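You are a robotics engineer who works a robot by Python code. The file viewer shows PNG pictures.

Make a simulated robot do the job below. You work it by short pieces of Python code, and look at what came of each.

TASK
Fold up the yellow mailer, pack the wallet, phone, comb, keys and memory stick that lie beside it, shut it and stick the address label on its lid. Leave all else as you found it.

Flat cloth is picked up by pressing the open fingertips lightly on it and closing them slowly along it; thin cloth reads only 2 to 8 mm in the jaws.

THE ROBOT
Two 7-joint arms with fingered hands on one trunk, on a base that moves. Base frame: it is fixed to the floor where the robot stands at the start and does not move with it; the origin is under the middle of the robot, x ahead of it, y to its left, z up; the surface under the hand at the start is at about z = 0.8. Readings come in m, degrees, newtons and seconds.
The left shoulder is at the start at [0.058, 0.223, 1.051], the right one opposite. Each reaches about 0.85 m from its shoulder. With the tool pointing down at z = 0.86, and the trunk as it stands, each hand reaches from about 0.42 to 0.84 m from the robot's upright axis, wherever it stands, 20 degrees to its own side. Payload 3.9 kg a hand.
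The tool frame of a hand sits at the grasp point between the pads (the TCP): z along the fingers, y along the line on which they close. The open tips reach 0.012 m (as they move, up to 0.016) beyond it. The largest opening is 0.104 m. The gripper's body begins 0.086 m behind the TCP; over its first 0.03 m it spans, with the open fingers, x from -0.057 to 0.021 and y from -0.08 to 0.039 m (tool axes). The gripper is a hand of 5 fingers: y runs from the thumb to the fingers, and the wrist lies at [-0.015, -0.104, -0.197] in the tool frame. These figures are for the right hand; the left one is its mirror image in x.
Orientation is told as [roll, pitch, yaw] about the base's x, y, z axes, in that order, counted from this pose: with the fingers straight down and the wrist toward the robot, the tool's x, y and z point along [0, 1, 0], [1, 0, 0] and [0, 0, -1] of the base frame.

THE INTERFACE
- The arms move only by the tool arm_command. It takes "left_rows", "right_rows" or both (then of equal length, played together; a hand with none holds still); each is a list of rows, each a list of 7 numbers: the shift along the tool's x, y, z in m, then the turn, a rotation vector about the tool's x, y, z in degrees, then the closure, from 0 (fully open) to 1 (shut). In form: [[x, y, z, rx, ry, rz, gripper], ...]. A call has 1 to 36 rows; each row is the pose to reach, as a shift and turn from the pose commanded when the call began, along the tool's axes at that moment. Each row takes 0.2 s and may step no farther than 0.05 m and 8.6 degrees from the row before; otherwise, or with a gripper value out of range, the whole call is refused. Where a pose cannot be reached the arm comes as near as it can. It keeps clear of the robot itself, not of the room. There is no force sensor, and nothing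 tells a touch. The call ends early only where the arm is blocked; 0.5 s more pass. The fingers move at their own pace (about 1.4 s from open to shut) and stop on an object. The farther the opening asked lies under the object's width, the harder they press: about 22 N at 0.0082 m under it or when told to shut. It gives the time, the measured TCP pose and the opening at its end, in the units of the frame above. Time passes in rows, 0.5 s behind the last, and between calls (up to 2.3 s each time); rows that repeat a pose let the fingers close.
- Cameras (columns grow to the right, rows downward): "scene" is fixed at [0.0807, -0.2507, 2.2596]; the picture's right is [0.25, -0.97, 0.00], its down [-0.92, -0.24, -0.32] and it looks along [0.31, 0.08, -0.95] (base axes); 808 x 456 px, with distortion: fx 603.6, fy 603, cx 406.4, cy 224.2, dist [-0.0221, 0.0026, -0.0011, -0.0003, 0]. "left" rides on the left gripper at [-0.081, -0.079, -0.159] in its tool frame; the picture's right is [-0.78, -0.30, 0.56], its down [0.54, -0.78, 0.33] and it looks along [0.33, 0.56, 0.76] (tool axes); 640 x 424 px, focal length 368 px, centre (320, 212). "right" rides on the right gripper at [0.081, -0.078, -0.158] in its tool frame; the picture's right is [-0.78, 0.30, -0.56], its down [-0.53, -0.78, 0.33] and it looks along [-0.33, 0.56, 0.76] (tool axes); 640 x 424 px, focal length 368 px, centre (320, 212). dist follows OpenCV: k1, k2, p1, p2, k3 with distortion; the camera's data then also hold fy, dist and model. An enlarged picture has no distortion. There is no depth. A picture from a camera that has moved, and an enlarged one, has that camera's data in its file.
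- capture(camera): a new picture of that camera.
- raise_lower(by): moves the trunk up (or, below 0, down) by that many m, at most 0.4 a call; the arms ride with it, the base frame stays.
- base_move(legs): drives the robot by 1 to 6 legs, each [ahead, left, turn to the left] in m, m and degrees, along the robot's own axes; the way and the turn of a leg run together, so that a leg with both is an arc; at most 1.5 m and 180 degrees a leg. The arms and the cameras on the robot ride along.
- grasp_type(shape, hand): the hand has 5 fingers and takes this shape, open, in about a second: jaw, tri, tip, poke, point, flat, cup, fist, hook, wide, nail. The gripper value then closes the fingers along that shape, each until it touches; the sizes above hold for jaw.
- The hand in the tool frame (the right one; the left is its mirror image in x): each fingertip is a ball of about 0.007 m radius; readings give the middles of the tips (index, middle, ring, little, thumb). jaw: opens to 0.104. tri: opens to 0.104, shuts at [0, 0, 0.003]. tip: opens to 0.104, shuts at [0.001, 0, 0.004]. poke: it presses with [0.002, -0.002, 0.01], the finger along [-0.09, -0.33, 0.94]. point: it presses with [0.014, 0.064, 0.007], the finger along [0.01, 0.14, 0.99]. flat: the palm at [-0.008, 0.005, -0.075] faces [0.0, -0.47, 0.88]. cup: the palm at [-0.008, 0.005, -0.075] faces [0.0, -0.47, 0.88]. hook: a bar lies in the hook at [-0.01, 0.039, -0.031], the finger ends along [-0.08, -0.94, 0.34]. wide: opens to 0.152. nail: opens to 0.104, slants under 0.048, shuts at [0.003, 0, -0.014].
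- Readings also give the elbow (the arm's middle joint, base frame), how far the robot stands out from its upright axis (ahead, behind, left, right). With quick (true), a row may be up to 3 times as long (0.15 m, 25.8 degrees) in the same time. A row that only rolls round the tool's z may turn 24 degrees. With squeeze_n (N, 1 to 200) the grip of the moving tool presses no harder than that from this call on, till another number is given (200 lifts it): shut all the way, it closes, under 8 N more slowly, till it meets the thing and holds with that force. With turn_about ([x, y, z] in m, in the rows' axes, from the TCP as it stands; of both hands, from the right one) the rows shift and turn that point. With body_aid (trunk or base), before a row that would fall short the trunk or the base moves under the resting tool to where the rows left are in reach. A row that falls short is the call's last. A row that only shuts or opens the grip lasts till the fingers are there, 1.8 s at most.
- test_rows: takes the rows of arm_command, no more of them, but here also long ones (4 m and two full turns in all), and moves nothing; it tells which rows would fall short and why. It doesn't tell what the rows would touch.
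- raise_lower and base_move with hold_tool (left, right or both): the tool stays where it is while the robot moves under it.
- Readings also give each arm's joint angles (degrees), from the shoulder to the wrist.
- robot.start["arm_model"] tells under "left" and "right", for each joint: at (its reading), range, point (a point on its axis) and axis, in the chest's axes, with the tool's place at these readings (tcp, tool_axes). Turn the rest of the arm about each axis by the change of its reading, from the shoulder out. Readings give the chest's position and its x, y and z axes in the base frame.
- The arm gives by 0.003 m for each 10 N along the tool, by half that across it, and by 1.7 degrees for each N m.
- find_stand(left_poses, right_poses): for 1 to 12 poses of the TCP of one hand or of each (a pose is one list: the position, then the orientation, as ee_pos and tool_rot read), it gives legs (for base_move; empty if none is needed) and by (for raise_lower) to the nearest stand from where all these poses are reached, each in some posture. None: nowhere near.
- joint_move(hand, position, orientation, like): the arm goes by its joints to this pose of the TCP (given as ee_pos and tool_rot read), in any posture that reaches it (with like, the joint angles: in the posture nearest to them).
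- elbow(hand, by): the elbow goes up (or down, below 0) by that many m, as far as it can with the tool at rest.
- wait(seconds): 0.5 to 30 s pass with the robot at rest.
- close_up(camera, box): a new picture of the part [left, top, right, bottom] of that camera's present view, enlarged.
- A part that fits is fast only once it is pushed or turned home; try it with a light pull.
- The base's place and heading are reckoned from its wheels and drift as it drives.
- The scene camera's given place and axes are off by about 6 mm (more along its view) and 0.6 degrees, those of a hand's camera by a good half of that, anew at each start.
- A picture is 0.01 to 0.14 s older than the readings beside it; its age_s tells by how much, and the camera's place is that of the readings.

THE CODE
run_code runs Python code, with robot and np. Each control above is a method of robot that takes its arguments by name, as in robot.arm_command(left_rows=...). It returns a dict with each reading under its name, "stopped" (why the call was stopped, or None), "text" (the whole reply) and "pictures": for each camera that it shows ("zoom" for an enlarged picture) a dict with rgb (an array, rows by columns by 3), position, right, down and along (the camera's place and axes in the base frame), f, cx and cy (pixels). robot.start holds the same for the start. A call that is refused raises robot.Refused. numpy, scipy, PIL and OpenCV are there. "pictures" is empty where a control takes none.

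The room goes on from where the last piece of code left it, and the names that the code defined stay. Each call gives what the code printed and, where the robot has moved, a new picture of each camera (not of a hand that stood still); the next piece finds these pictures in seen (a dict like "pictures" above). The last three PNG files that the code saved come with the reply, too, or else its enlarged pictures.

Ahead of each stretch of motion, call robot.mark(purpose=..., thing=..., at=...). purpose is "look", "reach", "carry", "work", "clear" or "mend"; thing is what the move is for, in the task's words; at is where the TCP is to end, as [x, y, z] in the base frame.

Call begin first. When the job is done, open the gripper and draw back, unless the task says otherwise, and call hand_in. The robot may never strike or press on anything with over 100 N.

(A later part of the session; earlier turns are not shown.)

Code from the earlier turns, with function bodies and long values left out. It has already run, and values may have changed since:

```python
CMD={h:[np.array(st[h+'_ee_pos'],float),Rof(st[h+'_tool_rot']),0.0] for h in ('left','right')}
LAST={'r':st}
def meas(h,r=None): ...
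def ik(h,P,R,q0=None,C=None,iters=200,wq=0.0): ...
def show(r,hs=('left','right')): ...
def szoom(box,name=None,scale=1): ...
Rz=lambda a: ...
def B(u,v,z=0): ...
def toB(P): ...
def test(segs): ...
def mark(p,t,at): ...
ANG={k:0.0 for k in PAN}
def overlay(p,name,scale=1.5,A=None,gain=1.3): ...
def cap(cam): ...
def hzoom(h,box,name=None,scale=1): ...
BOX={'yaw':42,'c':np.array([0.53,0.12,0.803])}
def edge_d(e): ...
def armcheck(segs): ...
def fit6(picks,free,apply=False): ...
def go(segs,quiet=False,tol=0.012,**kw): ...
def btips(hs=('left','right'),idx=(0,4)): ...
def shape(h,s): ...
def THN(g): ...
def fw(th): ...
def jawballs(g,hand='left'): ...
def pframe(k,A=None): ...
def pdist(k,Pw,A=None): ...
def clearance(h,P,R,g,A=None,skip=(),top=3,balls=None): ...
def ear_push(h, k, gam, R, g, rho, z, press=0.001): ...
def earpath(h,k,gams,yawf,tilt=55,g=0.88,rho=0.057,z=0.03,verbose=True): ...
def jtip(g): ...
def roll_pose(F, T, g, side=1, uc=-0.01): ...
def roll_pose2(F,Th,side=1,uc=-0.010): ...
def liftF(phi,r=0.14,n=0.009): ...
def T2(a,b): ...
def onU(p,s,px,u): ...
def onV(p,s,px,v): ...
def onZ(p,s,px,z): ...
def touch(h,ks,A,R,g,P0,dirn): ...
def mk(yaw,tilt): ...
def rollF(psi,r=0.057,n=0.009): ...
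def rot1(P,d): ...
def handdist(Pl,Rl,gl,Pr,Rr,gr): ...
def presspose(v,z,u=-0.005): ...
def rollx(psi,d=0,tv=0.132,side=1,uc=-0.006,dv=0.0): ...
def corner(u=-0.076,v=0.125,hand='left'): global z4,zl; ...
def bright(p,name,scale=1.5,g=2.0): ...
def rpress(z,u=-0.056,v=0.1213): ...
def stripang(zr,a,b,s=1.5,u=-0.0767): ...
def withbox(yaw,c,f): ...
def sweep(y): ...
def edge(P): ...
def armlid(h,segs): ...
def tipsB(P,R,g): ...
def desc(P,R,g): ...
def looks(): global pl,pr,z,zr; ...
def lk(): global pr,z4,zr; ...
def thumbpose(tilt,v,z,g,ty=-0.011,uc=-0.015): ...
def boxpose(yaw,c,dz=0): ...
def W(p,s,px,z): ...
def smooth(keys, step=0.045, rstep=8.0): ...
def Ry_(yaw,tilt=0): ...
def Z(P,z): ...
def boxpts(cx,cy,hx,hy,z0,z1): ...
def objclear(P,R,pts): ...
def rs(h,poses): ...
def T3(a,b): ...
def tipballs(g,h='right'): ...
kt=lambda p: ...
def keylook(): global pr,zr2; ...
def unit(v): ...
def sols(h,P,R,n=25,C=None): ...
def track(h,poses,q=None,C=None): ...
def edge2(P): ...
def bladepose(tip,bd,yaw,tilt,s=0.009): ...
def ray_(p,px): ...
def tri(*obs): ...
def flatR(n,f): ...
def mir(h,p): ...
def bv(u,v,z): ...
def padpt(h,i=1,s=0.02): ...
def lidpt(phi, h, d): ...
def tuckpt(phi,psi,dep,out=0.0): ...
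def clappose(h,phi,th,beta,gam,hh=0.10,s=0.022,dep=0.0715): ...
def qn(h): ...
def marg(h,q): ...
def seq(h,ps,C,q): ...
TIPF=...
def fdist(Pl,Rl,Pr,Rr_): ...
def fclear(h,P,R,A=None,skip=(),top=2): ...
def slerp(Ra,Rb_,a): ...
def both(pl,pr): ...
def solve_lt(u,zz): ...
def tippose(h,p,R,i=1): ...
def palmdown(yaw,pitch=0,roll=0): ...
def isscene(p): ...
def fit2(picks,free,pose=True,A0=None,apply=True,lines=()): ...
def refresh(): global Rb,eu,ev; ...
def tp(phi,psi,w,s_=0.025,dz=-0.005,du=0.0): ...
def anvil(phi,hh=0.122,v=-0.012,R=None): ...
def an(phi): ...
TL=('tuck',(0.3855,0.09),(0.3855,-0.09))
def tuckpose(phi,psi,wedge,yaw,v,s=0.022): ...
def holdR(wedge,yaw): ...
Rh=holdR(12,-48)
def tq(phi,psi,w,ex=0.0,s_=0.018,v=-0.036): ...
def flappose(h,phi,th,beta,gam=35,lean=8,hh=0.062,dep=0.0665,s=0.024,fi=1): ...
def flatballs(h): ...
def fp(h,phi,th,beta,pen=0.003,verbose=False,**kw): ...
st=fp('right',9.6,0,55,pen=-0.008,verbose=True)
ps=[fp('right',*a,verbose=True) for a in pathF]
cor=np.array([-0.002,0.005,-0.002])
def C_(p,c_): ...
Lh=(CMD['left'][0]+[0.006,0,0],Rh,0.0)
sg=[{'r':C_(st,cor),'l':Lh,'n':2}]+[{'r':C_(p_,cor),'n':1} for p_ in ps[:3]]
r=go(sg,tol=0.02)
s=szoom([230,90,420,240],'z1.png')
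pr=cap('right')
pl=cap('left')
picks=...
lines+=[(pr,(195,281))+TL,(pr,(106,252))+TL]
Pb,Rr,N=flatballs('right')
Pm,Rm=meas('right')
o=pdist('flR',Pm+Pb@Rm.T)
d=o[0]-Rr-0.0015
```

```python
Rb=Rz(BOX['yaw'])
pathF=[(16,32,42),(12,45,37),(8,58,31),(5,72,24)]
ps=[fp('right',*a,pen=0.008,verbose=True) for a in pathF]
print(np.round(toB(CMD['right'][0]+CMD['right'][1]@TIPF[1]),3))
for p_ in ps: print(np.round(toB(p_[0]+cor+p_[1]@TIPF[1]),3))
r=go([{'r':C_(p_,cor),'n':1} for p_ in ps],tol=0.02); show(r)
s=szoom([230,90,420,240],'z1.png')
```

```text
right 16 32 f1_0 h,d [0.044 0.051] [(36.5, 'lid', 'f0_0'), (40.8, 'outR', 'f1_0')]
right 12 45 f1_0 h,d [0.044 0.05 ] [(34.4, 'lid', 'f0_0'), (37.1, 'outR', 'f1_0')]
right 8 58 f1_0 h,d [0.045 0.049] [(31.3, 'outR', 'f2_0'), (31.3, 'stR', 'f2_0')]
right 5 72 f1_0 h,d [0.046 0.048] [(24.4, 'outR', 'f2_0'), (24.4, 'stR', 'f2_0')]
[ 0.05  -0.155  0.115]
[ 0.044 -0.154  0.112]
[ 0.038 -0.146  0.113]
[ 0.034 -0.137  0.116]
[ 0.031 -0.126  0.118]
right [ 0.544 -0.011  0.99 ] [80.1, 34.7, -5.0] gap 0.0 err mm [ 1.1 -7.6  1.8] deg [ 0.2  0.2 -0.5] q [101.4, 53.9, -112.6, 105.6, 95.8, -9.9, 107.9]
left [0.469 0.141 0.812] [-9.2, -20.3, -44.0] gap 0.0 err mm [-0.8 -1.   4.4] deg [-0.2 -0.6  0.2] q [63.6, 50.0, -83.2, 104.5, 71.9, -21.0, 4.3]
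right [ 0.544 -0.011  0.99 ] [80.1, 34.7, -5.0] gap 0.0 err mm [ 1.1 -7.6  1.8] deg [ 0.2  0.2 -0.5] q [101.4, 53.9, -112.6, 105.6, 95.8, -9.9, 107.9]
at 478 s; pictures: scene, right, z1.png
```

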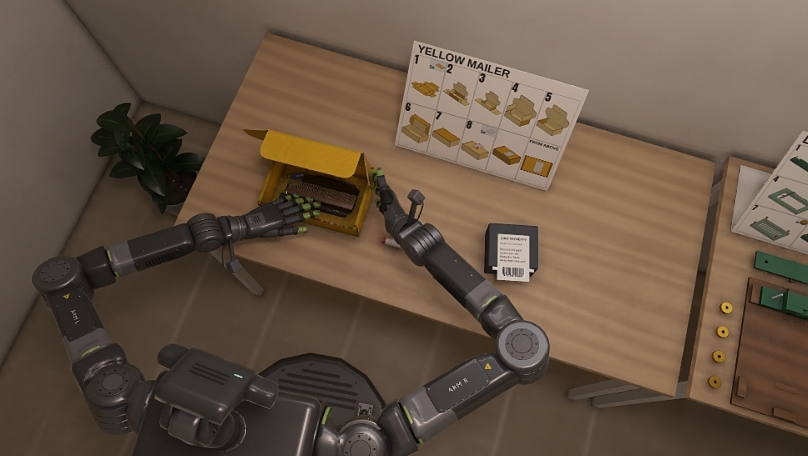

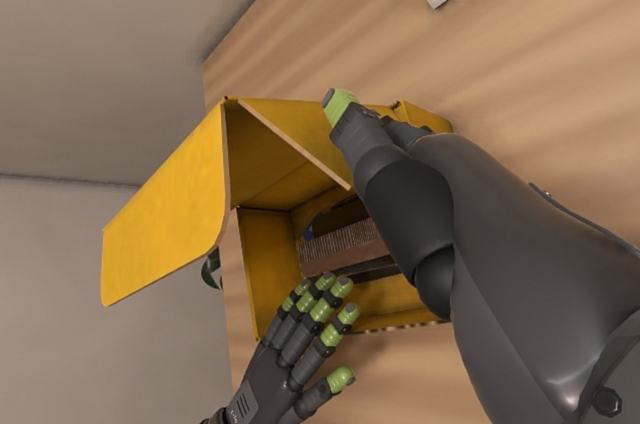

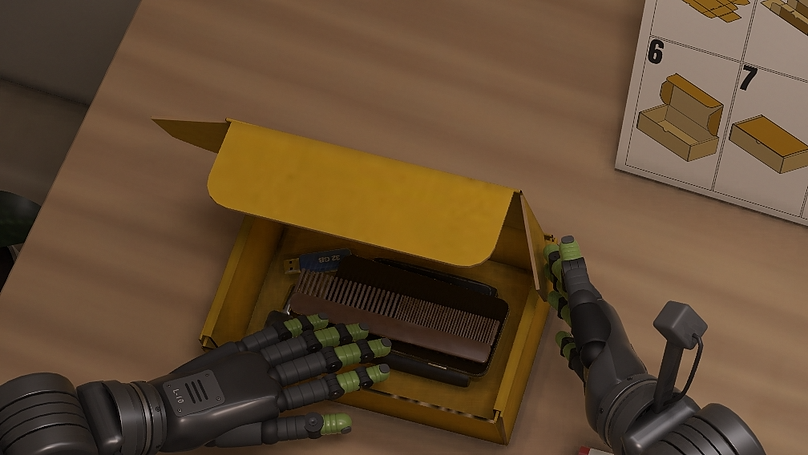

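```python
cor=np.array([-0.001,0.010,-0.002])
pathF=[(4,80,20),(2,89,16),(0,97,13)]
ps=[fp('right',*a,pen=0.007) for a in pathF]
r=go([{'r':C_(p_,cor),'n':1} for p_ in ps]+[{'r':C_(ps[-1],cor),'n':1}],tol=0.02); show(r)
s=szoom([230,90,420,240],'z1.png')
```

```text
right [0.556 0.03  0.995] [79.9, 35.0, -16.0] gap 0.0 err mm [ 3.  -6.4  1.1] deg [ 0.1  0.5 -0.4] q [85.3, 49.4, -90.9, 110.5, 43.4, -29.5, 159.1]
left [0.469 0.144 0.811] [-9.2, -19.6, -43.8] gap 0.0961 err mm [0.  1.5 4.1] deg [ 0.3 -0.   0.4] q [63.6, 49.9, -83.2, 104.3, 71.6, -21.5, 4.6]
right [0.556 0.03  0.995] [79.9, 35.0, -16.0] gap 0.0 err mm [ 3.  -6.4  1.1] deg [ 0.1  0.5 -0.4] q [85.3, 49.4, -90.9, 110.5, 43.4, -29.5, 159.1]
at 479 s; pictures: scene, right, left, z1.png
```

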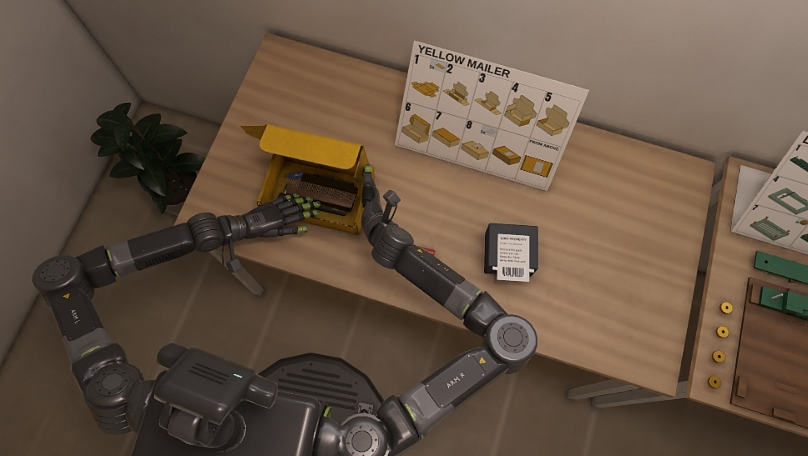

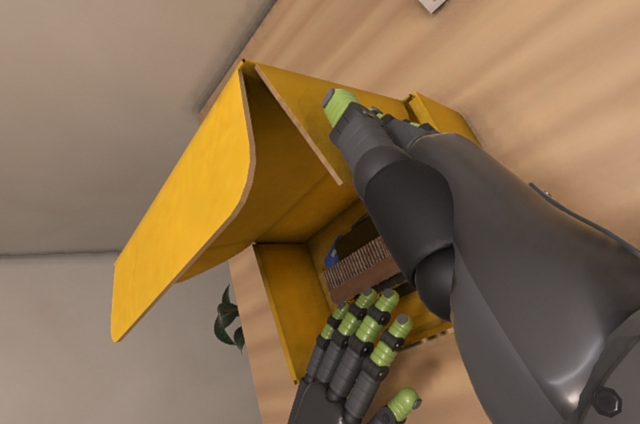

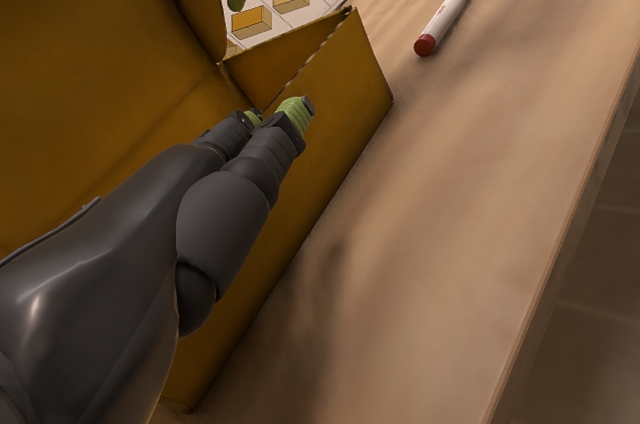

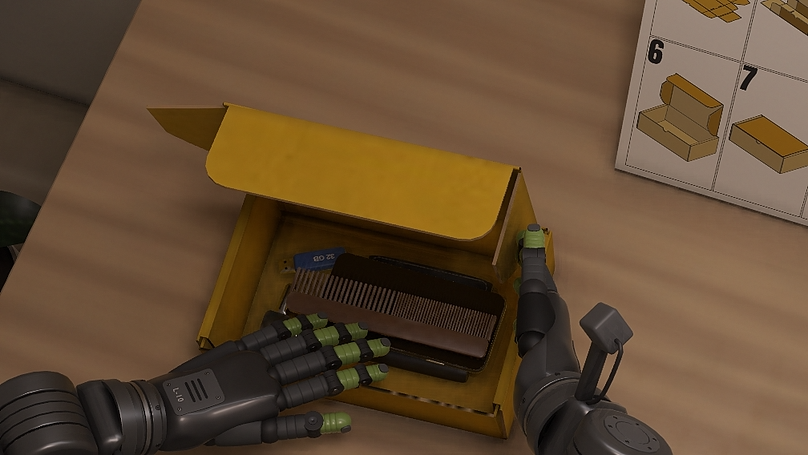

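```python
pr=cap('right'); pl=cap('left')
picks=[(s,(519,168),'lid',(0.3155,-0.116)),(s,(225,103),'lid',(0.3155,0.116)),(pr,(245,62),'lid',(0.3155,-0.116)),(s,(147,109),'flL',(0.2855,0.185)),(s,(494,263),'flR',(0.2855,-0.185)),(pr,(340,184),'flR',(0.2855,-0.185)),
 (s,(507,438),'base',(-0.0795,-0.125)),(s,(494,414),'front',(-0.158,-0.1235)),(s,(200,347),'front',(-0.158,0.1235)),(pl,(393,102),'base',(-0.0795,-0.125)),(pl,(190,413),'base',(-0.0795,0.125)),(pl,(355,7),'front',(-0.158,-0.1235)),(s,(550,230),'back',(0.1595,-0.1235))]
lines=[(s,(240,191))+TL,(s,(455,239))+TL,(pr,(130,327))+TL,(pr,(205,240))+TL]
ANG.update(lid=10,flR=97,tuck=77)
fit2(picks,['lid','tuck','flL','flR','front'],pose=True,lines=lines)
Rb=Rz(BOX['yaw'])
A_=dict(ANG); A_.update(flR=66,lid=12)
RhR=holdR(12,48); PhR=B(-0.0815,-0.030,0.0785)-RhR@padpt('right',1,0.05)
c=CMD['right']
R1=slerp(c[1],RhR,0.15);R2=slerp(c[1],RhR,0.6)
kr=[(c[0],c[1],0.0),(c[0]+bv(-0.002,-0.035,0.006),c[1],0.0),(tippose('right',B(-0.03,-0.165,0.145),R1),R1,0.0),(tippose('right',B(-0.07,-0.08,0.135),R2),R2,0.0),(PhR+[0,0,0.025],RhR,0.0),(PhR-[0,0,0.006],RhR,0.0)]
pr_=smooth(kr)+[(PhR-[0,0,0.018],RhR,0.0)]
stL=fp('left',9,5,55,pen=-0.010,verbose=True)
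c=CMD['left']
R1=slerp(c[1],stL[1],0.35);R2=slerp(c[1],stL[1],0.8)
kl=[(c[0],c[1],0.0),(c[0]+bv(-0.005,0.008,0.045),c[1],0.0),(tippose('left',B(-0.05,0.15,0.145),R1),R1,0.0),(tippose('left',B(0.03,0.235,0.14),R2),R2,0.0),(stL[0]+bv(0.004,0.04,0.003),stL[1],0.0)]
pl_=smooth(kl)
sg=both(pl_,pr_)
for a in sg: print(fclear('left',*a['l'][:2],A_,top=1),fclear('right',*a['r'][:2],A_,top=1),fdist(*a['l'][:2],*a['r'][:2]))
test(sg+[{'l':stL,'n':2}])
```

```text
{'lid': 10.3, 'tuck': 75.2, 'flL': 7.5, 'flR': 93.1, 'front': 85.3} yaw 1.52 [0.594 0.104 0.803] res [1.5 0.9 4.2 0.7 3.2 1.5 1.6 0.8 0.8 1.5 3.7 1.3 2.4] [-0.2  0.1 -0.9  1. ]
left 9 5 f1_0 h,d [0.046 0.051] [(40.0, 'lid', 'f1_0'), (49.6, 'outL', 'f1_0')]
[(16.1, 'front', 'f0_0')] [(5.0, 'flR', 'f1_0')] (137, 'f0_0', 'f3_0')
[(38.2, 'front', 'f0_0')] [(9.1, 'flR', 'f0_0')] (172, 'f0_0', 'f3_0')
[(29.8, 'inL', 'f3_0')] [(25.0, 'flR', 'f0_0')] (205, 'f0_0', 'f0_0')
[(42.0, 'outL', 'f2_0')] [(32.0, 'flR', 'f0_0')] (238, 'f0_0', 'f0_0')
[(56.2, 'outL', 'f1_0')] [(40.8, 'flR', 'f1_0')] (261, 'f0_0', 'f0_0')
[(68.3, 'outL', 'f1_0')] [(44.8, 'outR', 'f2_0')] (268, 'f0_0', 'f0_0')
[(81.3, 'flL', 'f1_0')] [(36.1, 'outR', 'f3_0')] (273, 'f0_0', 'f0_0')
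[(69.6, 'flL', 'f1_0')] [(27.0, 'outR', 'f3_0')] (278, 'f0_0', 'f0_0')
[(60.2, 'flL', 'f1_0')] [(22.0, 'outR', 'f3_0')] (282, 'f0_0', 'f0_0')
[(49.6, 'flL', 'f0_0')] [(21.3, 'inR', 'f3_0')] (282, 'f0_0', 'f0_0')
[(39.8, 'flL', 'f0_0')] [(26.8, 'front', 'f3_0')] (274, 'f0_0', 'f0_0')
[(27.6, 'flL', 'f0_0')] [(34.6, 'front', 'f3_0')] (261, 'f0_0', 'f1_0')
[(32.9, 'flL', 'f1_0')] [(39.9, 'front', 'f3_1')] (243, 'f1_0', 'f1_0')
[(32.9, 'flL', 'f1_0')] [(25.1, 'front', 'f0_0')] (234, 'f1_0', 'f1_0')
[(32.9, 'flL', 'f1_0')] [(-5.7, 'front', 'f0_3')] (239, 'f1_0', 'f1_0')
[(32.9, 'flL', 'f1_0')] [(-11.3, 'front', 'f3_12')] (242, 'f1_0', 'f1_0')
18 rows: left hand would fall short: row 12, 13, 14, 15, 16, 17, 18 (row 12: the arm is stretched; short by 0.012 m and 3.0 degrees; the last pose is in reach with the trunk moved by -0.1 m; with body_aid the robot looks for a place from which the rows are in reach)
left fingertips at the last pose, as now bent (base frame): [[0.683, 0.274, 0.955], [0.678, 0.275, 0.931], [0.664, 0.291, 0.919], [0.644, 0.317, 0.915], [0.678, 0.295, 1.005]]
right fingertips at the last pose, as now bent (base frame): [[0.523, 0.113, 0.865], [0.546, 0.107, 0.861], [0.556, 0.086, 0.859], [0.558, 0.053, 0.861], [0.473, 0.098, 0.878]]
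at 479 s; pictures: scene
```

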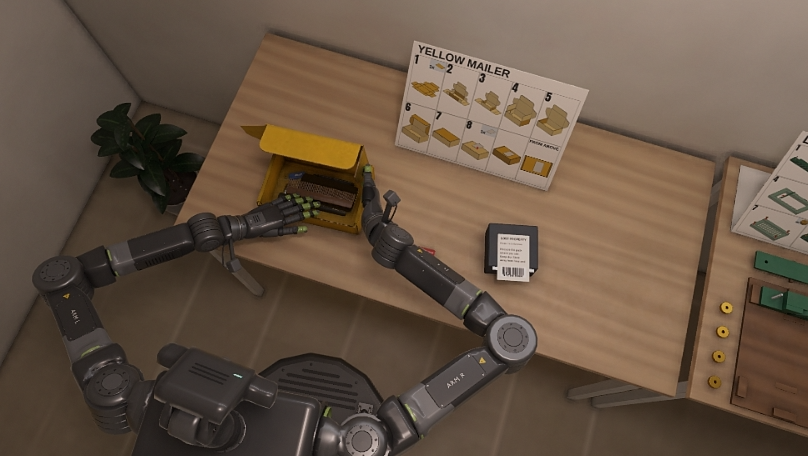

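```python
kwL=dict(s=0.028,hh=0.064,dep=0.0675)
stL=fp('left',9,6,42,pen=-0.010,verbose=True,**kwL)
c=CMD['left']
R1=slerp(c[1],stL[1],0.35);R2=slerp(c[1],stL[1],0.8)
kl=[(c[0],c[1],0.0),(c[0]+bv(-0.005,0.008,0.045),c[1],0.0),(tippose('left',B(-0.05,0.15,0.145),R1),R1,0.0),(tippose('left',B(0.03,0.23,0.14),R2),R2,0.0),(stL[0]+bv(0.002,0.028,0.003),stL[1],0.0)]
pl_=smooth(kl)
pr_=pr_[:-1]+[(PhR+bv(0.002,0,-0.014),RhR,0.0),(PhR+bv(0.005,0,-0.019),RhR,0.0)]
sg=both(pl_,pr_)
print([fclear('left',*a['l'][:2],A_,top=1)[0][0] for a in sg])
pathL=[(12,12,42),(15,22,41),(14,33,39),(11,45,36),(8,58,31),(5,72,24),(4,84,18),(3,94,13)]
psL=[fp('left',*a,pen=0.007,verbose=True,**kwL) for a in pathL]
test(sg+[{'l':stL,'n':1}]+[{'l':p_,'n':1} for p_ in psL])
```

```text
left 9 6 f1_2 h,d [0.053 0.065] [(41.4, 'lid', 'f1_0'), (49.9, 'outL', 'f1_0')]
[17.3, 39.6, 29.1, 41.8, 56.6, 68.3, 80.5, 67.8, 57.0, 45.1, 35.3, 21.1, 25.7, 25.7, 25.7, 25.7, 25.7]
left 12 12 f1_1 h,d [0.048 0.058] [(40.0, 'lid', 'f1_0'), (47.5, 'outL', 'f1_0')]
left 15 22 f1_0 h,d [0.043 0.05 ] [(37.6, 'lid', 'f0_0'), (43.6, 'outL', 'f1_0')]
left 14 33 f1_0 h,d [0.043 0.049] [(34.9, 'lid', 'f0_0'), (39.9, 'outL', 'f1_0')]
left 11 45 f1_0 h,d [0.044 0.048] [(32.6, 'lid', 'f0_0'), (36.5, 'outL', 'f1_0')]
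left 8 58 f1_0 h,d [0.045 0.047] [(30.2, 'outL', 'f2_0'), (30.2, 'stL', 'f2_0')]
left 5 72 f1_0 h,d [0.046 0.046] [(23.8, 'outL', 'f2_0'), (23.8, 'stL', 'f2_0')]
left 4 84 f1_0 h,d [0.046 0.046] [(19.6, 'outL', 'f2_0'), (19.6, 'stL', 'f2_0')]
left 3 94 f1_0 h,d [0.046 0.046] [(18.3, 'outL', 'f3_0'), (18.3, 'stL', 'f3_0')]
26 rows: every row is in reach
left fingertips at the last pose, as now bent (base frame): [[0.626, 0.223, 0.951], [0.622, 0.22, 0.927], [0.602, 0.223, 0.915], [0.569, 0.229, 0.911], [0.609, 0.235, 1.001]]
right fingertips at the last pose, as now bent (base frame): [[0.528, 0.113, 0.864], [0.551, 0.107, 0.86], [0.561, 0.086, 0.858], [0.563, 0.053, 0.86], [0.478, 0.098, 0.877]]
at 479 s; pictures: scene
```

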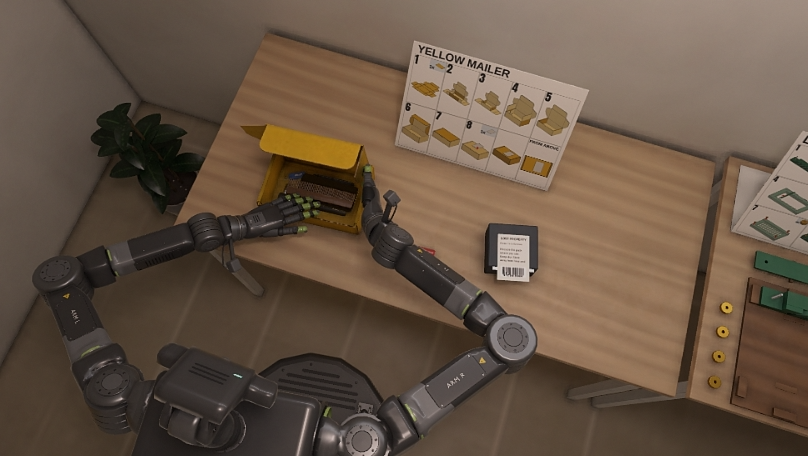

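```python
sg=both([tuple(CMD['left'])]*2+pl_,pr_)
print(min(fdist(*a['l'][:2],*a['r'][:2])[0] for a in sg))
mark('reach','mailer lid left flap',pl_[-1][0])
r=go(sg,tol=0.025)
s=szoom([230,90,420,240],'z1.png')
```

```text
139
left [0.594 0.302 1.   ] [-79.5, 34.6, -11.6] gap 0.0001 err mm [-2.   2.3  1.9] deg [ 0.3  0.  -0.1] q [82.7, 35.5, -72.3, 34.3, 138.2, -81.6, 27.0]
right [0.475 0.048 0.81 ] [9.2, -20.0, 45.7] gap 0.0961 err mm [ 1.2 -4.7  3.5] deg [ 0.  -0.3 -0.1] q [84.1, 40.1, -112.4, 107.9, 8.6, -22.2, 85.8]
at 483 s; pictures: scene, right, left, z1.png
```

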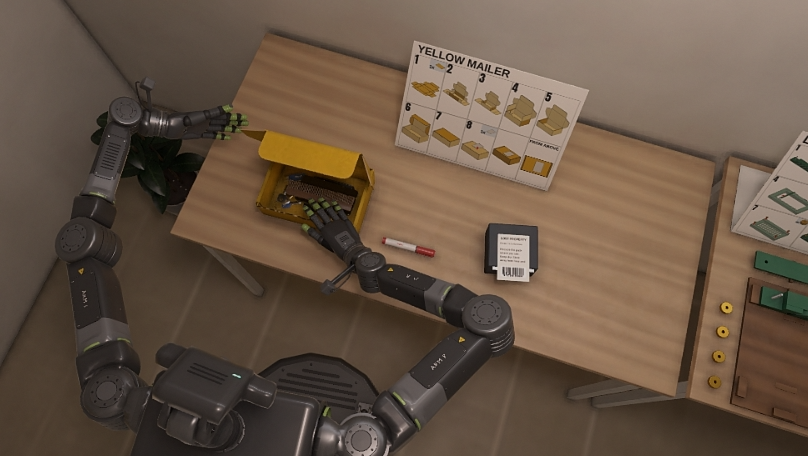

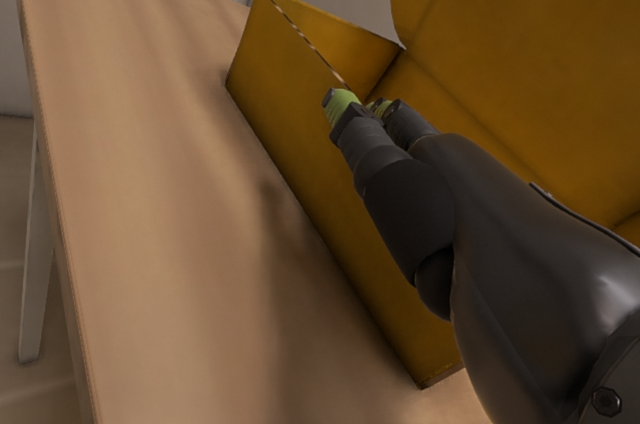

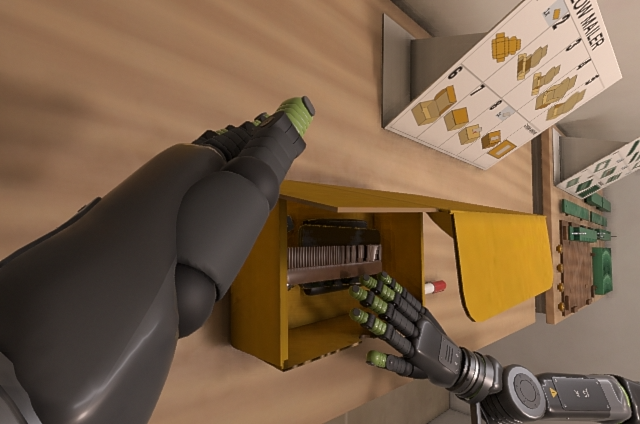

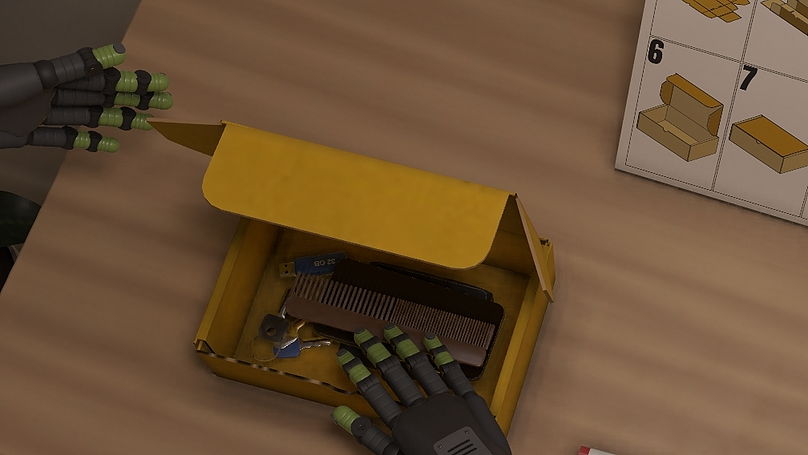

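```python
pr=cap('right'); pl=cap('left')
picks=[(s,(514,195),'lid',(0.3155,-0.116)),(s,(223,122),'lid',(0.3155,0.116)),(pl,(449,211),'lid',(0.3155,0.116)),(s,(147,120),'flL',(0.2855,0.185)),(s,(546,290),'flR',(0.2855,-0.185)),(pl,(337,208),'flL',(0.2855,0.185)),
 (s,(198,351),'front',(-0.158,0.1235)),(pr,(226,85),'base',(-0.0795,0.125)),(pr,(421,388),'base',(-0.0795,-0.125)),(pl,(283,370),'front',(-0.158,0.1235)),(s,(549,242),'back',(0.1595,-0.1235)),(s,(213,374),'base',(-0.0795,0.125))]
lines=[(s,(235,211))+TL,(s,(450,267))+TL,(pl,(485,318))+TL,(pl,(540,297))+TL]
ANG.update(lid=15,flR=60,tuck=77)
fit2(picks,['lid','tuck','flL','flR','front'],pose=True,lines=lines)
Rb=Rz(BOX['yaw'])
btips(hs=('left',),idx=(0,1,2))
print(r['right_fingertips'])
```

```text
{'lid': 14.3, 'tuck': 71.8, 'flL': 5.9, 'flR': 56.2, 'front': 84.6} yaw -0.46 [0.587 0.104 0.803] res [1.2 1.9 2.8 1.7 1.2 3.8 2.4 0.7 3.3 1.8 1.7 3.7] [-0.4 -0.4  0.8 -1.5]
left [array([0.096, 0.202, 0.156]), array([0.092, 0.202, 0.131]), array([0.074, 0.215, 0.119])]
[[0.0128, 0.0954, -0.0252], [-0.0101, 0.1061, -0.0181], [-0.0325, 0.0973, -0.0234], [-0.0553, 0.0754, -0.0365], [0.0399, 0.0564, -0.0472]]
at 483 s; pictures: none, as the robot has not moved
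```

```python
corL=np.array([0.002,-0.003,-0.002])
stL=fp('left',13,6,42,pen=-0.008,**kwL)
pathL=[(16,14,42),(17,24,41),(15,35,39),(12,46,36),(9,58,31)]
psL=[fp('left',*a,pen=0.007,**kwL) for a in pathL]
for p_ in [stL]+psL: print(np.round(toB(p_[0]+p_[1]@mir('left',TIPF[1])),3))
Hr=(CMD['right'][0]+bv(0.002,0,-0.006),RhR,0.0)
mark('work','mailer lid left flap',fp('left',3,94,13,**kwL)[0])
r=go([{'l':C_(stL,corL),'r':Hr,'n':2}]+[{'l':C_(p_,corL),'n':1} for p_ in psL],tol=0.025)
s=szoom([230,90,420,240],'z1.png')
```

```text
[0.086 0.168 0.124]
[0.062 0.164 0.117]
[0.053 0.161 0.114]
[0.047 0.156 0.114]
[0.042 0.15  0.115]
[0.037 0.142 0.116]
left [0.54  0.228 0.985] [-79.1, 34.6, -1.7] gap 0.0001 err mm [-3.2  1.5  1. ] deg [0.6 0.1 0.6] q [78.0, 53.6, -79.1, 81.4, 135.0, -46.9, 47.8]
right [0.48  0.049 0.809] [9.0, -20.7, 45.7] gap 0.0961 err mm [ 3.8 -4.1  8.7] deg [ 0.4 -1.  -0.1] q [83.2, 40.1, -111.5, 107.3, 7.6, -22.1, 85.8]
at 485 s; pictures: scene, left, z1.png
```

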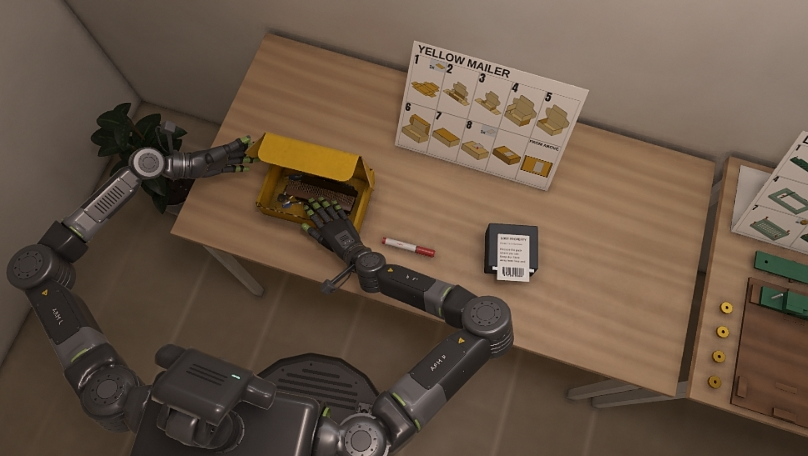

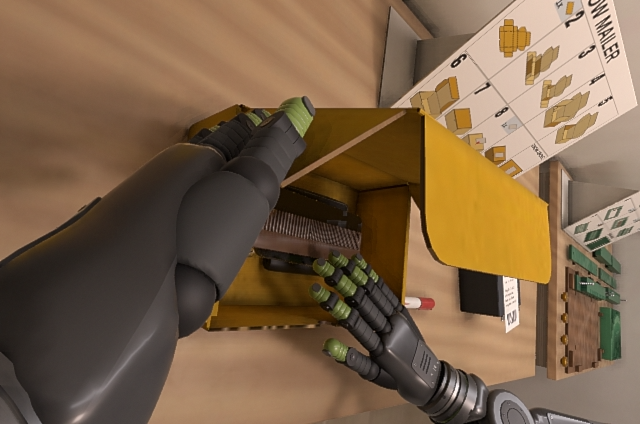

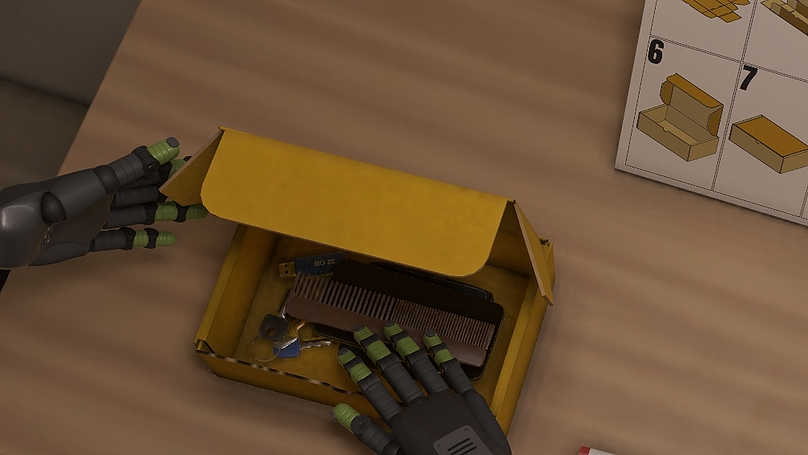

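```python
corL=np.array([0.003,-0.004,-0.001])
pathL=[(7,70,25),(6,80,20),(5,88,16),(4,94,13)]
psL=[fp('left',*a,pen=0.007,**kwL) for a in pathL]
r=go([{'l':C_(p_,corL),'n':1} for p_ in psL]+[{'l':C_(psL[-1],corL),'n':1}],tol=0.025)
s=szoom([230,90,420,240],'z1.png')
```

```text
left [0.547 0.175 0.99 ] [-79.4, 34.8, 16.1] gap 0.096 err mm [-2.   2.5 -0.1] deg [0.3 0.4 0.6] q [95.2, 54.3, -104.5, 101.1, 103.9, -15.0, 97.0]
at 487 s; pictures: scene, right, left, z1.png
```

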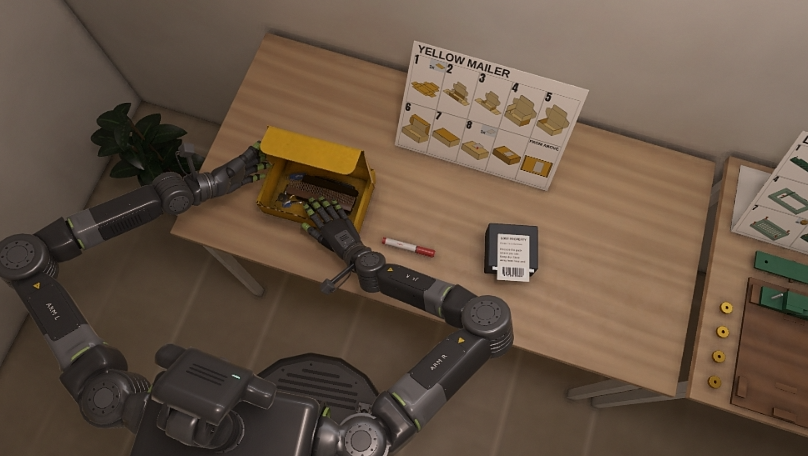

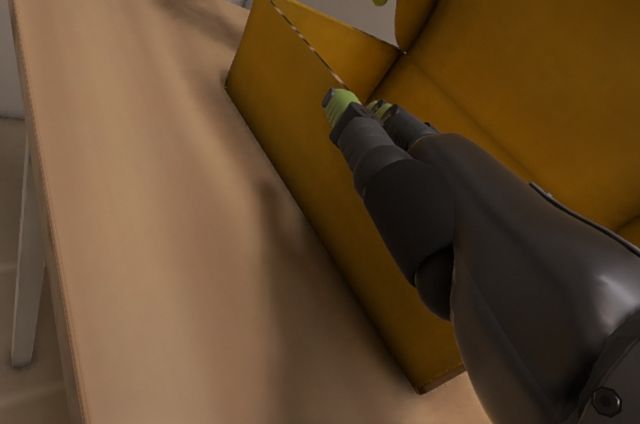

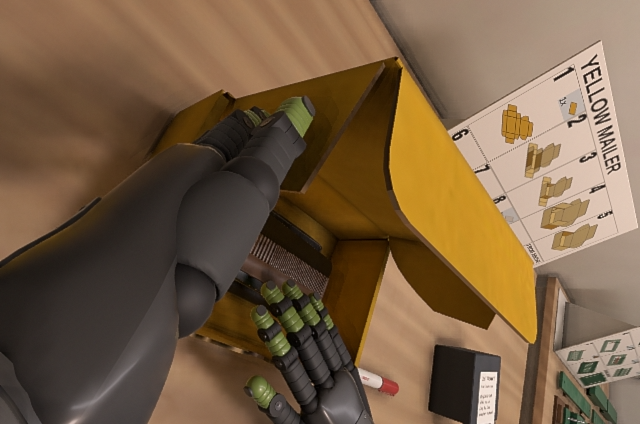

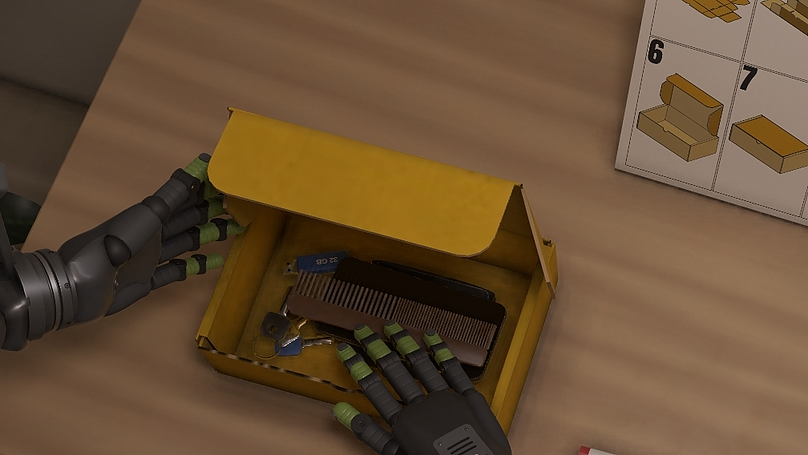

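```python
pr=cap('right'); pl=cap('left')
picks=[(s,(521,185),'lid',(0.3155,-0.116)),(s,(231,109),'lid',(0.3155,0.116)),(pl,(396,59),'lid',(0.3155,0.116)),(s,(550,283),'flR',(0.2855,-0.185)),(pl,(302,191),'flL',(0.2855,0.185)),
 (s,(199,347),'front',(-0.158,0.1235)),(pr,(225,88),'base',(-0.0795,0.125)),(pr,(419,393),'base',(-0.0795,-0.125)),(s,(552,244),'back',(0.1595,-0.1235)),(s,(216,372),'base',(-0.0795,0.125)),(pl,(223,91),'back',(0.1595,0.1235))]
lines=[(s,(240,197))+TL,(s,(455,256))+TL,(pl,(425,246))+TL,(pl,(515,332))+TL]
ANG.update(lid=11,flL=94)
fit2(picks,['lid','tuck','flL','flR','front'],pose=True,lines=lines)
Rb=Rz(BOX['yaw'])
def cp(h,phi,th,beta=15,gam=50,lean=15,hh=0.103,dep=0.043,pen=0.005):
    sg_=1 if h=='left' else -1
    R=flappose(h,phi,th,beta,gam,lean)[1]; t=np.radians(th); o=0.0088-pen
    u,z=lidpt(phi,hh,dep*np.sin(t)-o*np.cos(t)); v=sg_*(0.114+dep*np.cos(t)+o*np.sin(t))
    return tippose(h,B(u,v,z),R),R,0.0
pathC=[(12,52,36,-0.008),(12,66,28,0.001),(11,80,20,0.004),(11,91,15,0.005),(20,91,15,0.005),(32,91,15,0.005),(44,91,15,0.005),(56,91,15,0.005)]
for h in ('left','right'):
    k='flL' if h=='left' else 'flR'; q=qn(h) if h=='left' else np.array([80,55,-80,90,100,-40,75.])
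    for ph,th,be,pe in pathC:
        P,R,g=cp(h,ph,th,be,pen=pe); A_=dict(ANG);A_.update(lid=ph+1,flL=th,flR=th)
        o=ik(h,P,R,q);q=o[0]
        print(h,ph,th,fclear(h,P,R,A_,top=3),int(o[1]*1000),marg(h,q))
print(fdist(*cp('left',56,91)[:2],*cp('right',56,91)[:2]))
```

```text
{'lid': 10.6, 'tuck': 76.6, 'flL': 91.8, 'flR': 56.3, 'front': 85.8} yaw -0.85 [0.587 0.103 0.803] res [0.9 3.5 3.8 1.4 1.5 1.9 0.8 2.2 3.4 1.8 8.2] [ 0.4 -0.8 -0.5  0.8]
left 12 52 [(4.0, 'flL', 'f2_0'), (26.6, 'lid', 'f0_0'), (42.7, 'tuck', 'f0_0')] 0 25
left 12 66 [(-2.6, 'flL', 'f1_0'), (20.2, 'lid', 'f0_0'), (35.2, 'tuck', 'f4_0')] 0 28
left 11 80 [(-5.6, 'flL', 'f1_0'), (18.6, 'lid', 'f0_0'), (24.9, 'tuck', 'f4_0')] 0 33
left 11 91 [(-6.5, 'flL', 'f1_0'), (17.5, 'tuck', 'f4_0'), (18.1, 'lid', 'f0_0')] 0 38
left 20 91 [(-6.5, 'flL', 'f1_0'), (15.0, 'lid', 'f4_0'), (16.5, 'tuck', 'f4_0')] 0 39
left 32 91 [(-6.5, 'flL', 'f1_0'), (10.0, 'lid', 'f4_0'), (14.6, 'tuck', 'f4_0')] 0 40
left 44 91 [(-6.5, 'flL', 'f1_0'), (9.3, 'lid', 'f0_0'), (18.5, 'tuck', 'f4_0')] 0 41
left 56 91 [(-6.5, 'flL', 'f1_0'), (3.1, 'stL', 'f2_0'), (3.4, 'inL', 'f2_0')] 0 42
right 12 52 [(4.0, 'flR', 'f2_0'), (26.6, 'lid', 'f0_0'), (42.7, 'tuck', 'f0_0')] 0 40
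right 12 66 [(-2.6, 'flR', 'f1_0'), (20.2, 'lid', 'f0_0'), (35.2, 'tuck', 'f4_0')] 0 48
right 11 80 [(-5.6, 'flR', 'f1_0'), (18.6, 'lid', 'f0_0'), (24.9, 'tuck', 'f4_0')] 0 43
right 11 91 [(-6.5, 'flR', 'f1_0'), (17.5, 'tuck', 'f4_0'), (18.1, 'lid', 'f0_0')] 0 40
right 20 91 [(-6.5, 'flR', 'f1_0'), (15.0, 'lid', 'f4_0'), (16.5, 'tuck', 'f4_0')] 0 36
right 32 91 [(-6.5, 'flR', 'f1_0'), (10.0, 'lid', 'f4_0'), (14.6, 'tuck', 'f4_0')] 0 33
right 44 91 [(-6.5, 'flR', 'f1_0'), (9.3, 'lid', 'f0_0'), (18.5, 'tuck', 'f4_0')] 0 30
right 56 91 [(-6.5, 'flR', 'f1_0'), (2.9, 'stR', 'f2_0'), (3.1, 'inR', 'f2_0')] 0 29
(219, 'f1_0', 'f1_0')
at 487 s; pictures: none, as the robot has not moved
```

```python
kw=dict(hh=0.108,dep=0.041)
corR=np.array([-0.002,0.006,-0.002]); corL=np.array([0.003,-0.002,-0.001])
SL=C_(cp('left',12,54,34,pen=-0.012,**kw),corL); SR=C_(cp('right',12,54,34,pen=-0.012,**kw),corR)
c=CMD['left']
kl=[(c[0],c[1],0.0),(c[0]+bv(0.002,0.032,0.008),slerp(c[1],SL[1],0.3),0.0),(SL[0]+bv(0,0.008,-0.02),slerp(c[1],SL[1],0.75),0.0),SL]
pl_=smooth(kl,0.025,6)
c=CMD['right']
R1=slerp(c[1],SR[1],0.3);R2=slerp(c[1],SR[1],0.75)
kr=[(c[0],c[1],0.0),(c[0]+bv(0.0,0,0.05),c[1],0.0),(tippose('right',B(-0.065,-0.09,0.15),R1),R1,0.0),(tippose('right',B(-0.02,-0.19,0.175),R2),R2,0.0),SR]
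pr_=smooth(kr)
sg=both(pl_,[tuple(c)]*2+pr_)
A_=dict(ANG);A_.update(lid=13,flL=56,flR=56,tuck=74)
for a in sg: print(fclear('left',*a['l'][:2],A_,top=1),fclear('right',*a['r'][:2],A_,top=1))
test(sg)
```

```text
[(-10.5, 'flL', 'f0_2')] [(-17.3, 'front', 'b')]
[(-8.8, 'flL', 'f1_0')] [(-17.3, 'front', 'b')]
[(3.3, 'flL', 'f2_0')] [(22.4, 'front', 'f0_1')]
[(18.2, 'flL', 'f2_0')] [(42.9, 'front', 'f0_0')]
[(19.8, 'flL', 'f2_0')] [(42.3, 'inR', 'f3_0')]
[(10.2, 'flL', 'f2_0')] [(37.0, 'inR', 'f3_0')]
[(10.2, 'flL', 'f2_0')] [(43.8, 'outR', 'f3_0')]
[(10.2, 'flL', 'f2_0')] [(54.8, 'stR', 'f2_0')]
[(10.2, 'flL', 'f2_0')] [(52.5, 'flR', 'f2_0')]
[(10.2, 'flL', 'f2_0')] [(40.9, 'flR', 'f1_0')]
[(10.2, 'flL', 'f2_0')] [(32.6, 'flR', 'f1_0')]
[(10.2, 'flL', 'f2_0')] [(28.3, 'flR', 'f0_0')]
[(10.2, 'flL', 'f2_0')] [(26.3, 'flR', 'f0_0')]
[(10.2, 'flL', 'f2_0')] [(24.4, 'flR', 'f0_0')]
[(10.2, 'flL', 'f2_0')] [(17.9, 'flR', 'f0_0')]
[(10.2, 'flL', 'f2_0')] [(10.8, 'flR', 'f1_0')]
[(10.2, 'flL', 'f2_0')] [(4.0, 'flR', 'f2_0')]
17 rows: every row is in reach
left fingertips at the last pose, as now bent (base frame): [[0.642, 0.256, 1.006], [0.63, 0.257, 0.983], [0.609, 0.269, 0.977], [0.583, 0.289, 0.982], [0.645, 0.272, 1.057]]
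right fingertips at the last pose, as now bent (base frame): [[0.637, -0.05, 1.004], [0.624, -0.048, 0.983], [0.604, -0.06, 0.977], [0.577, -0.081, 0.981], [0.638, -0.065, 1.056]]
at 487 s; pictures: scene
```

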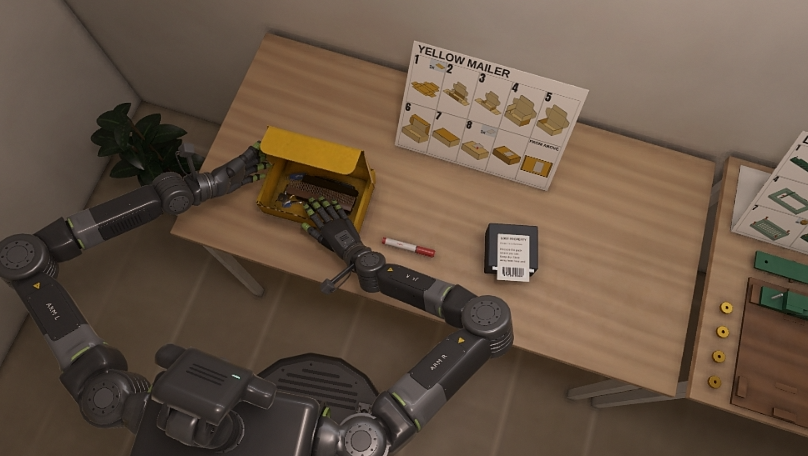

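```python
mark('reach','mailer lid flaps',SR[0])
r=go(sg,tol=0.02)
s=szoom([230,90,420,240],'z1.png')
btips(idx=(0,1,2))
```

```text
left [0.565 0.247 1.068] [-78.8, 50.9, -8.3] gap 0.096 err mm [-2.4  2.5 -1.2] deg [0.2 0.1 0.1] q [93.5, 41.6, -83.3, 56.2, 139.1, -77.1, 56.8]
right [ 0.557 -0.037  1.07 ] [79.4, 50.6, 7.3] gap 0.0961 err mm [-1.1 -4.2  1.8] deg [ 0.2 -0.1  0.2] q [106.5, 50.6, -104.1, 85.7, 143.8, -47.6, 72.0]
left [array([0.052, 0.156, 0.2  ]), array([0.039, 0.156, 0.178]), array([0.019, 0.168, 0.172])]
right [array([ 0.048, -0.152,  0.203]), array([ 0.037, -0.151,  0.18 ]), array([ 0.016, -0.164,  0.174])]
at 492 s; pictures: scene, right, left, z1.png
```

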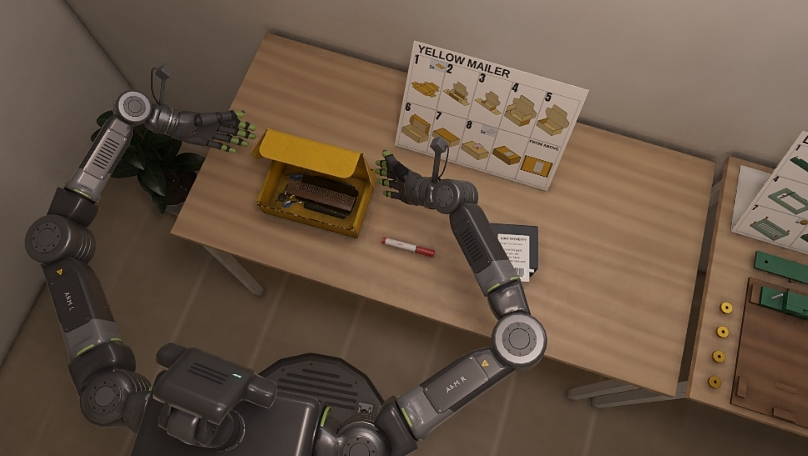

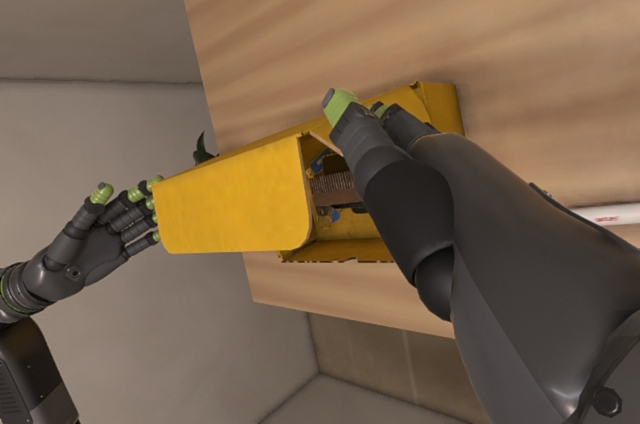

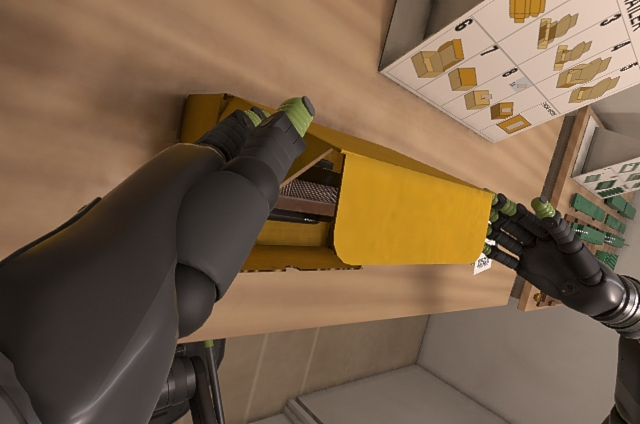

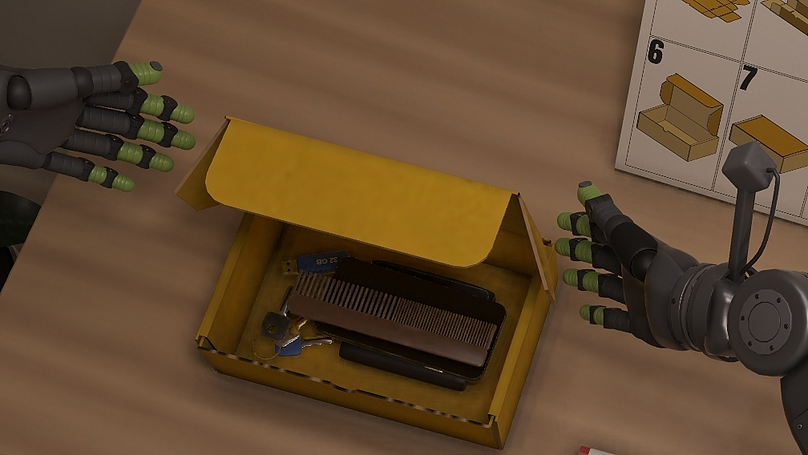

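```python
pr=cap('right'); pl=cap('left')
picks=[(s,(517,193),'lid',(0.3155,-0.116)),(s,(227,118),'lid',(0.3155,0.116)),(pl,(339,150),'lid',(0.3155,0.116)),(pr,(302,133),'lid',(0.3155,-0.116)),(s,(548,290),'flR',(0.2855,-0.185)),(s,(176,191),'flL',(0.2855,0.185)),
 (s,(199,347),'front',(-0.158,0.1235)),(s,(551,243),'back',(0.1595,-0.1235)),(s,(216,372),'base',(-0.0795,0.125)),(s,(502,448),'base',(-0.0795,-0.125)),(s,(490,423),'front',(-0.158,-0.1235))]
lines=[(s,(240,209))+TL,(s,(455,266))+TL,(pl,(360,264))+TL,(pr,(270,250))+TL]
ANG.update(lid=13,flL=60)
fit2(picks,['lid','tuck','flL','flR','front'],pose=True,lines=lines)
Rb=Rz(BOX['yaw'])
z1=szoom([250,185,300,225],'z1.png'); z2=szoom([330,205,380,245],'z2.png')
bright(z1,'z1.png',1,1.8);bright(z2,'z2.png',1,1.8)
```

```text
{'lid': 13.9, 'tuck': 73.5, 'flL': 61.4, 'flR': 57.0, 'front': 85.8} yaw -0.87 [0.589 0.102 0.803] res [1.6 1.6 5.3 2.8 0.3 3.  1.7 1.9 3.2 1.9 1.5] [-0.7 -0.3 -0.3 -1.6]
at 492 s; pictures: z1.png, z2.png
```

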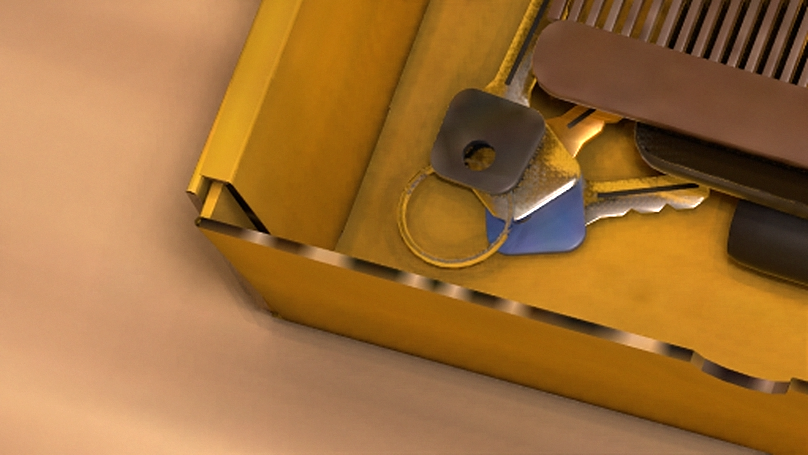

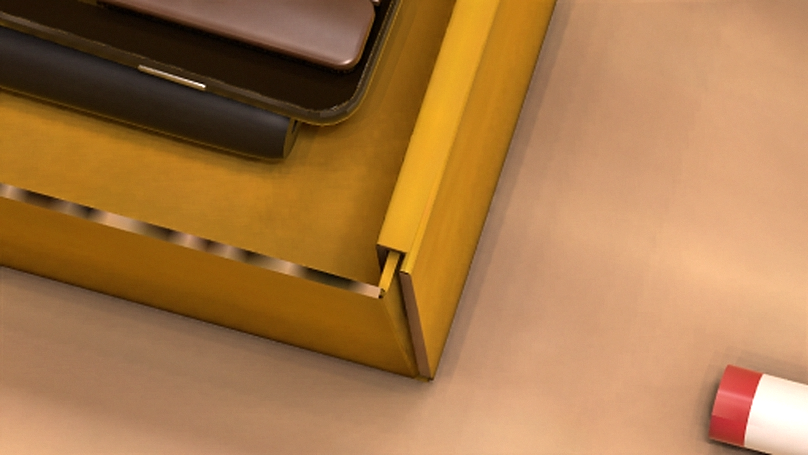

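```python
corR=np.array([0.0,0.005,-0.002]); corL=np.array([0.002,-0.002,0.001])
def cc(ph,th,be,pe): return {'l':C_(cp('left',ph,th,be,pen=pe,**kw),corL),'r':C_(cp('right',ph,th,be,pen=pe,**kw),corR),'n':1}
mark('work','mailer lid flaps',cp('right',54,91,**kw)[0])
r=go([cc(13,60,31,-0.002),cc(12,70,26,0.001),cc(11.5,81,20,0.004),cc(11.5,91,15,0.005)],tol=0.02)
s=szoom([230,90,420,240],'z1.png')
btips(idx=(0,1,2))
```

```text
left [0.555 0.186 1.067] [-78.1, 50.7, 11.6] gap 0.096 err mm [-0.5  0.7 -0.1] deg [0.6 0.  0.5] q [97.0, 51.3, -89.7, 88.4, 124.8, -46.0, 89.6]
right [0.553 0.019 1.066] [79.1, 50.6, -12.6] gap 0.0 err mm [ 1.3 -4.2  1.5] deg [ 0.  -0.2 -0.5] q [125.8, 43.2, -129.1, 104.3, 122.5, -14.6, 116.1]
left [array([0.034, 0.121, 0.2  ]), array([0.023, 0.121, 0.176]), array([-0.002,  0.122,  0.172])]
right [array([ 0.033, -0.121,  0.199]), array([ 0.022, -0.118,  0.175]), array([-0.001, -0.121,  0.17 ])]
at 493 s; pictures: scene, right, left, z1.png
```

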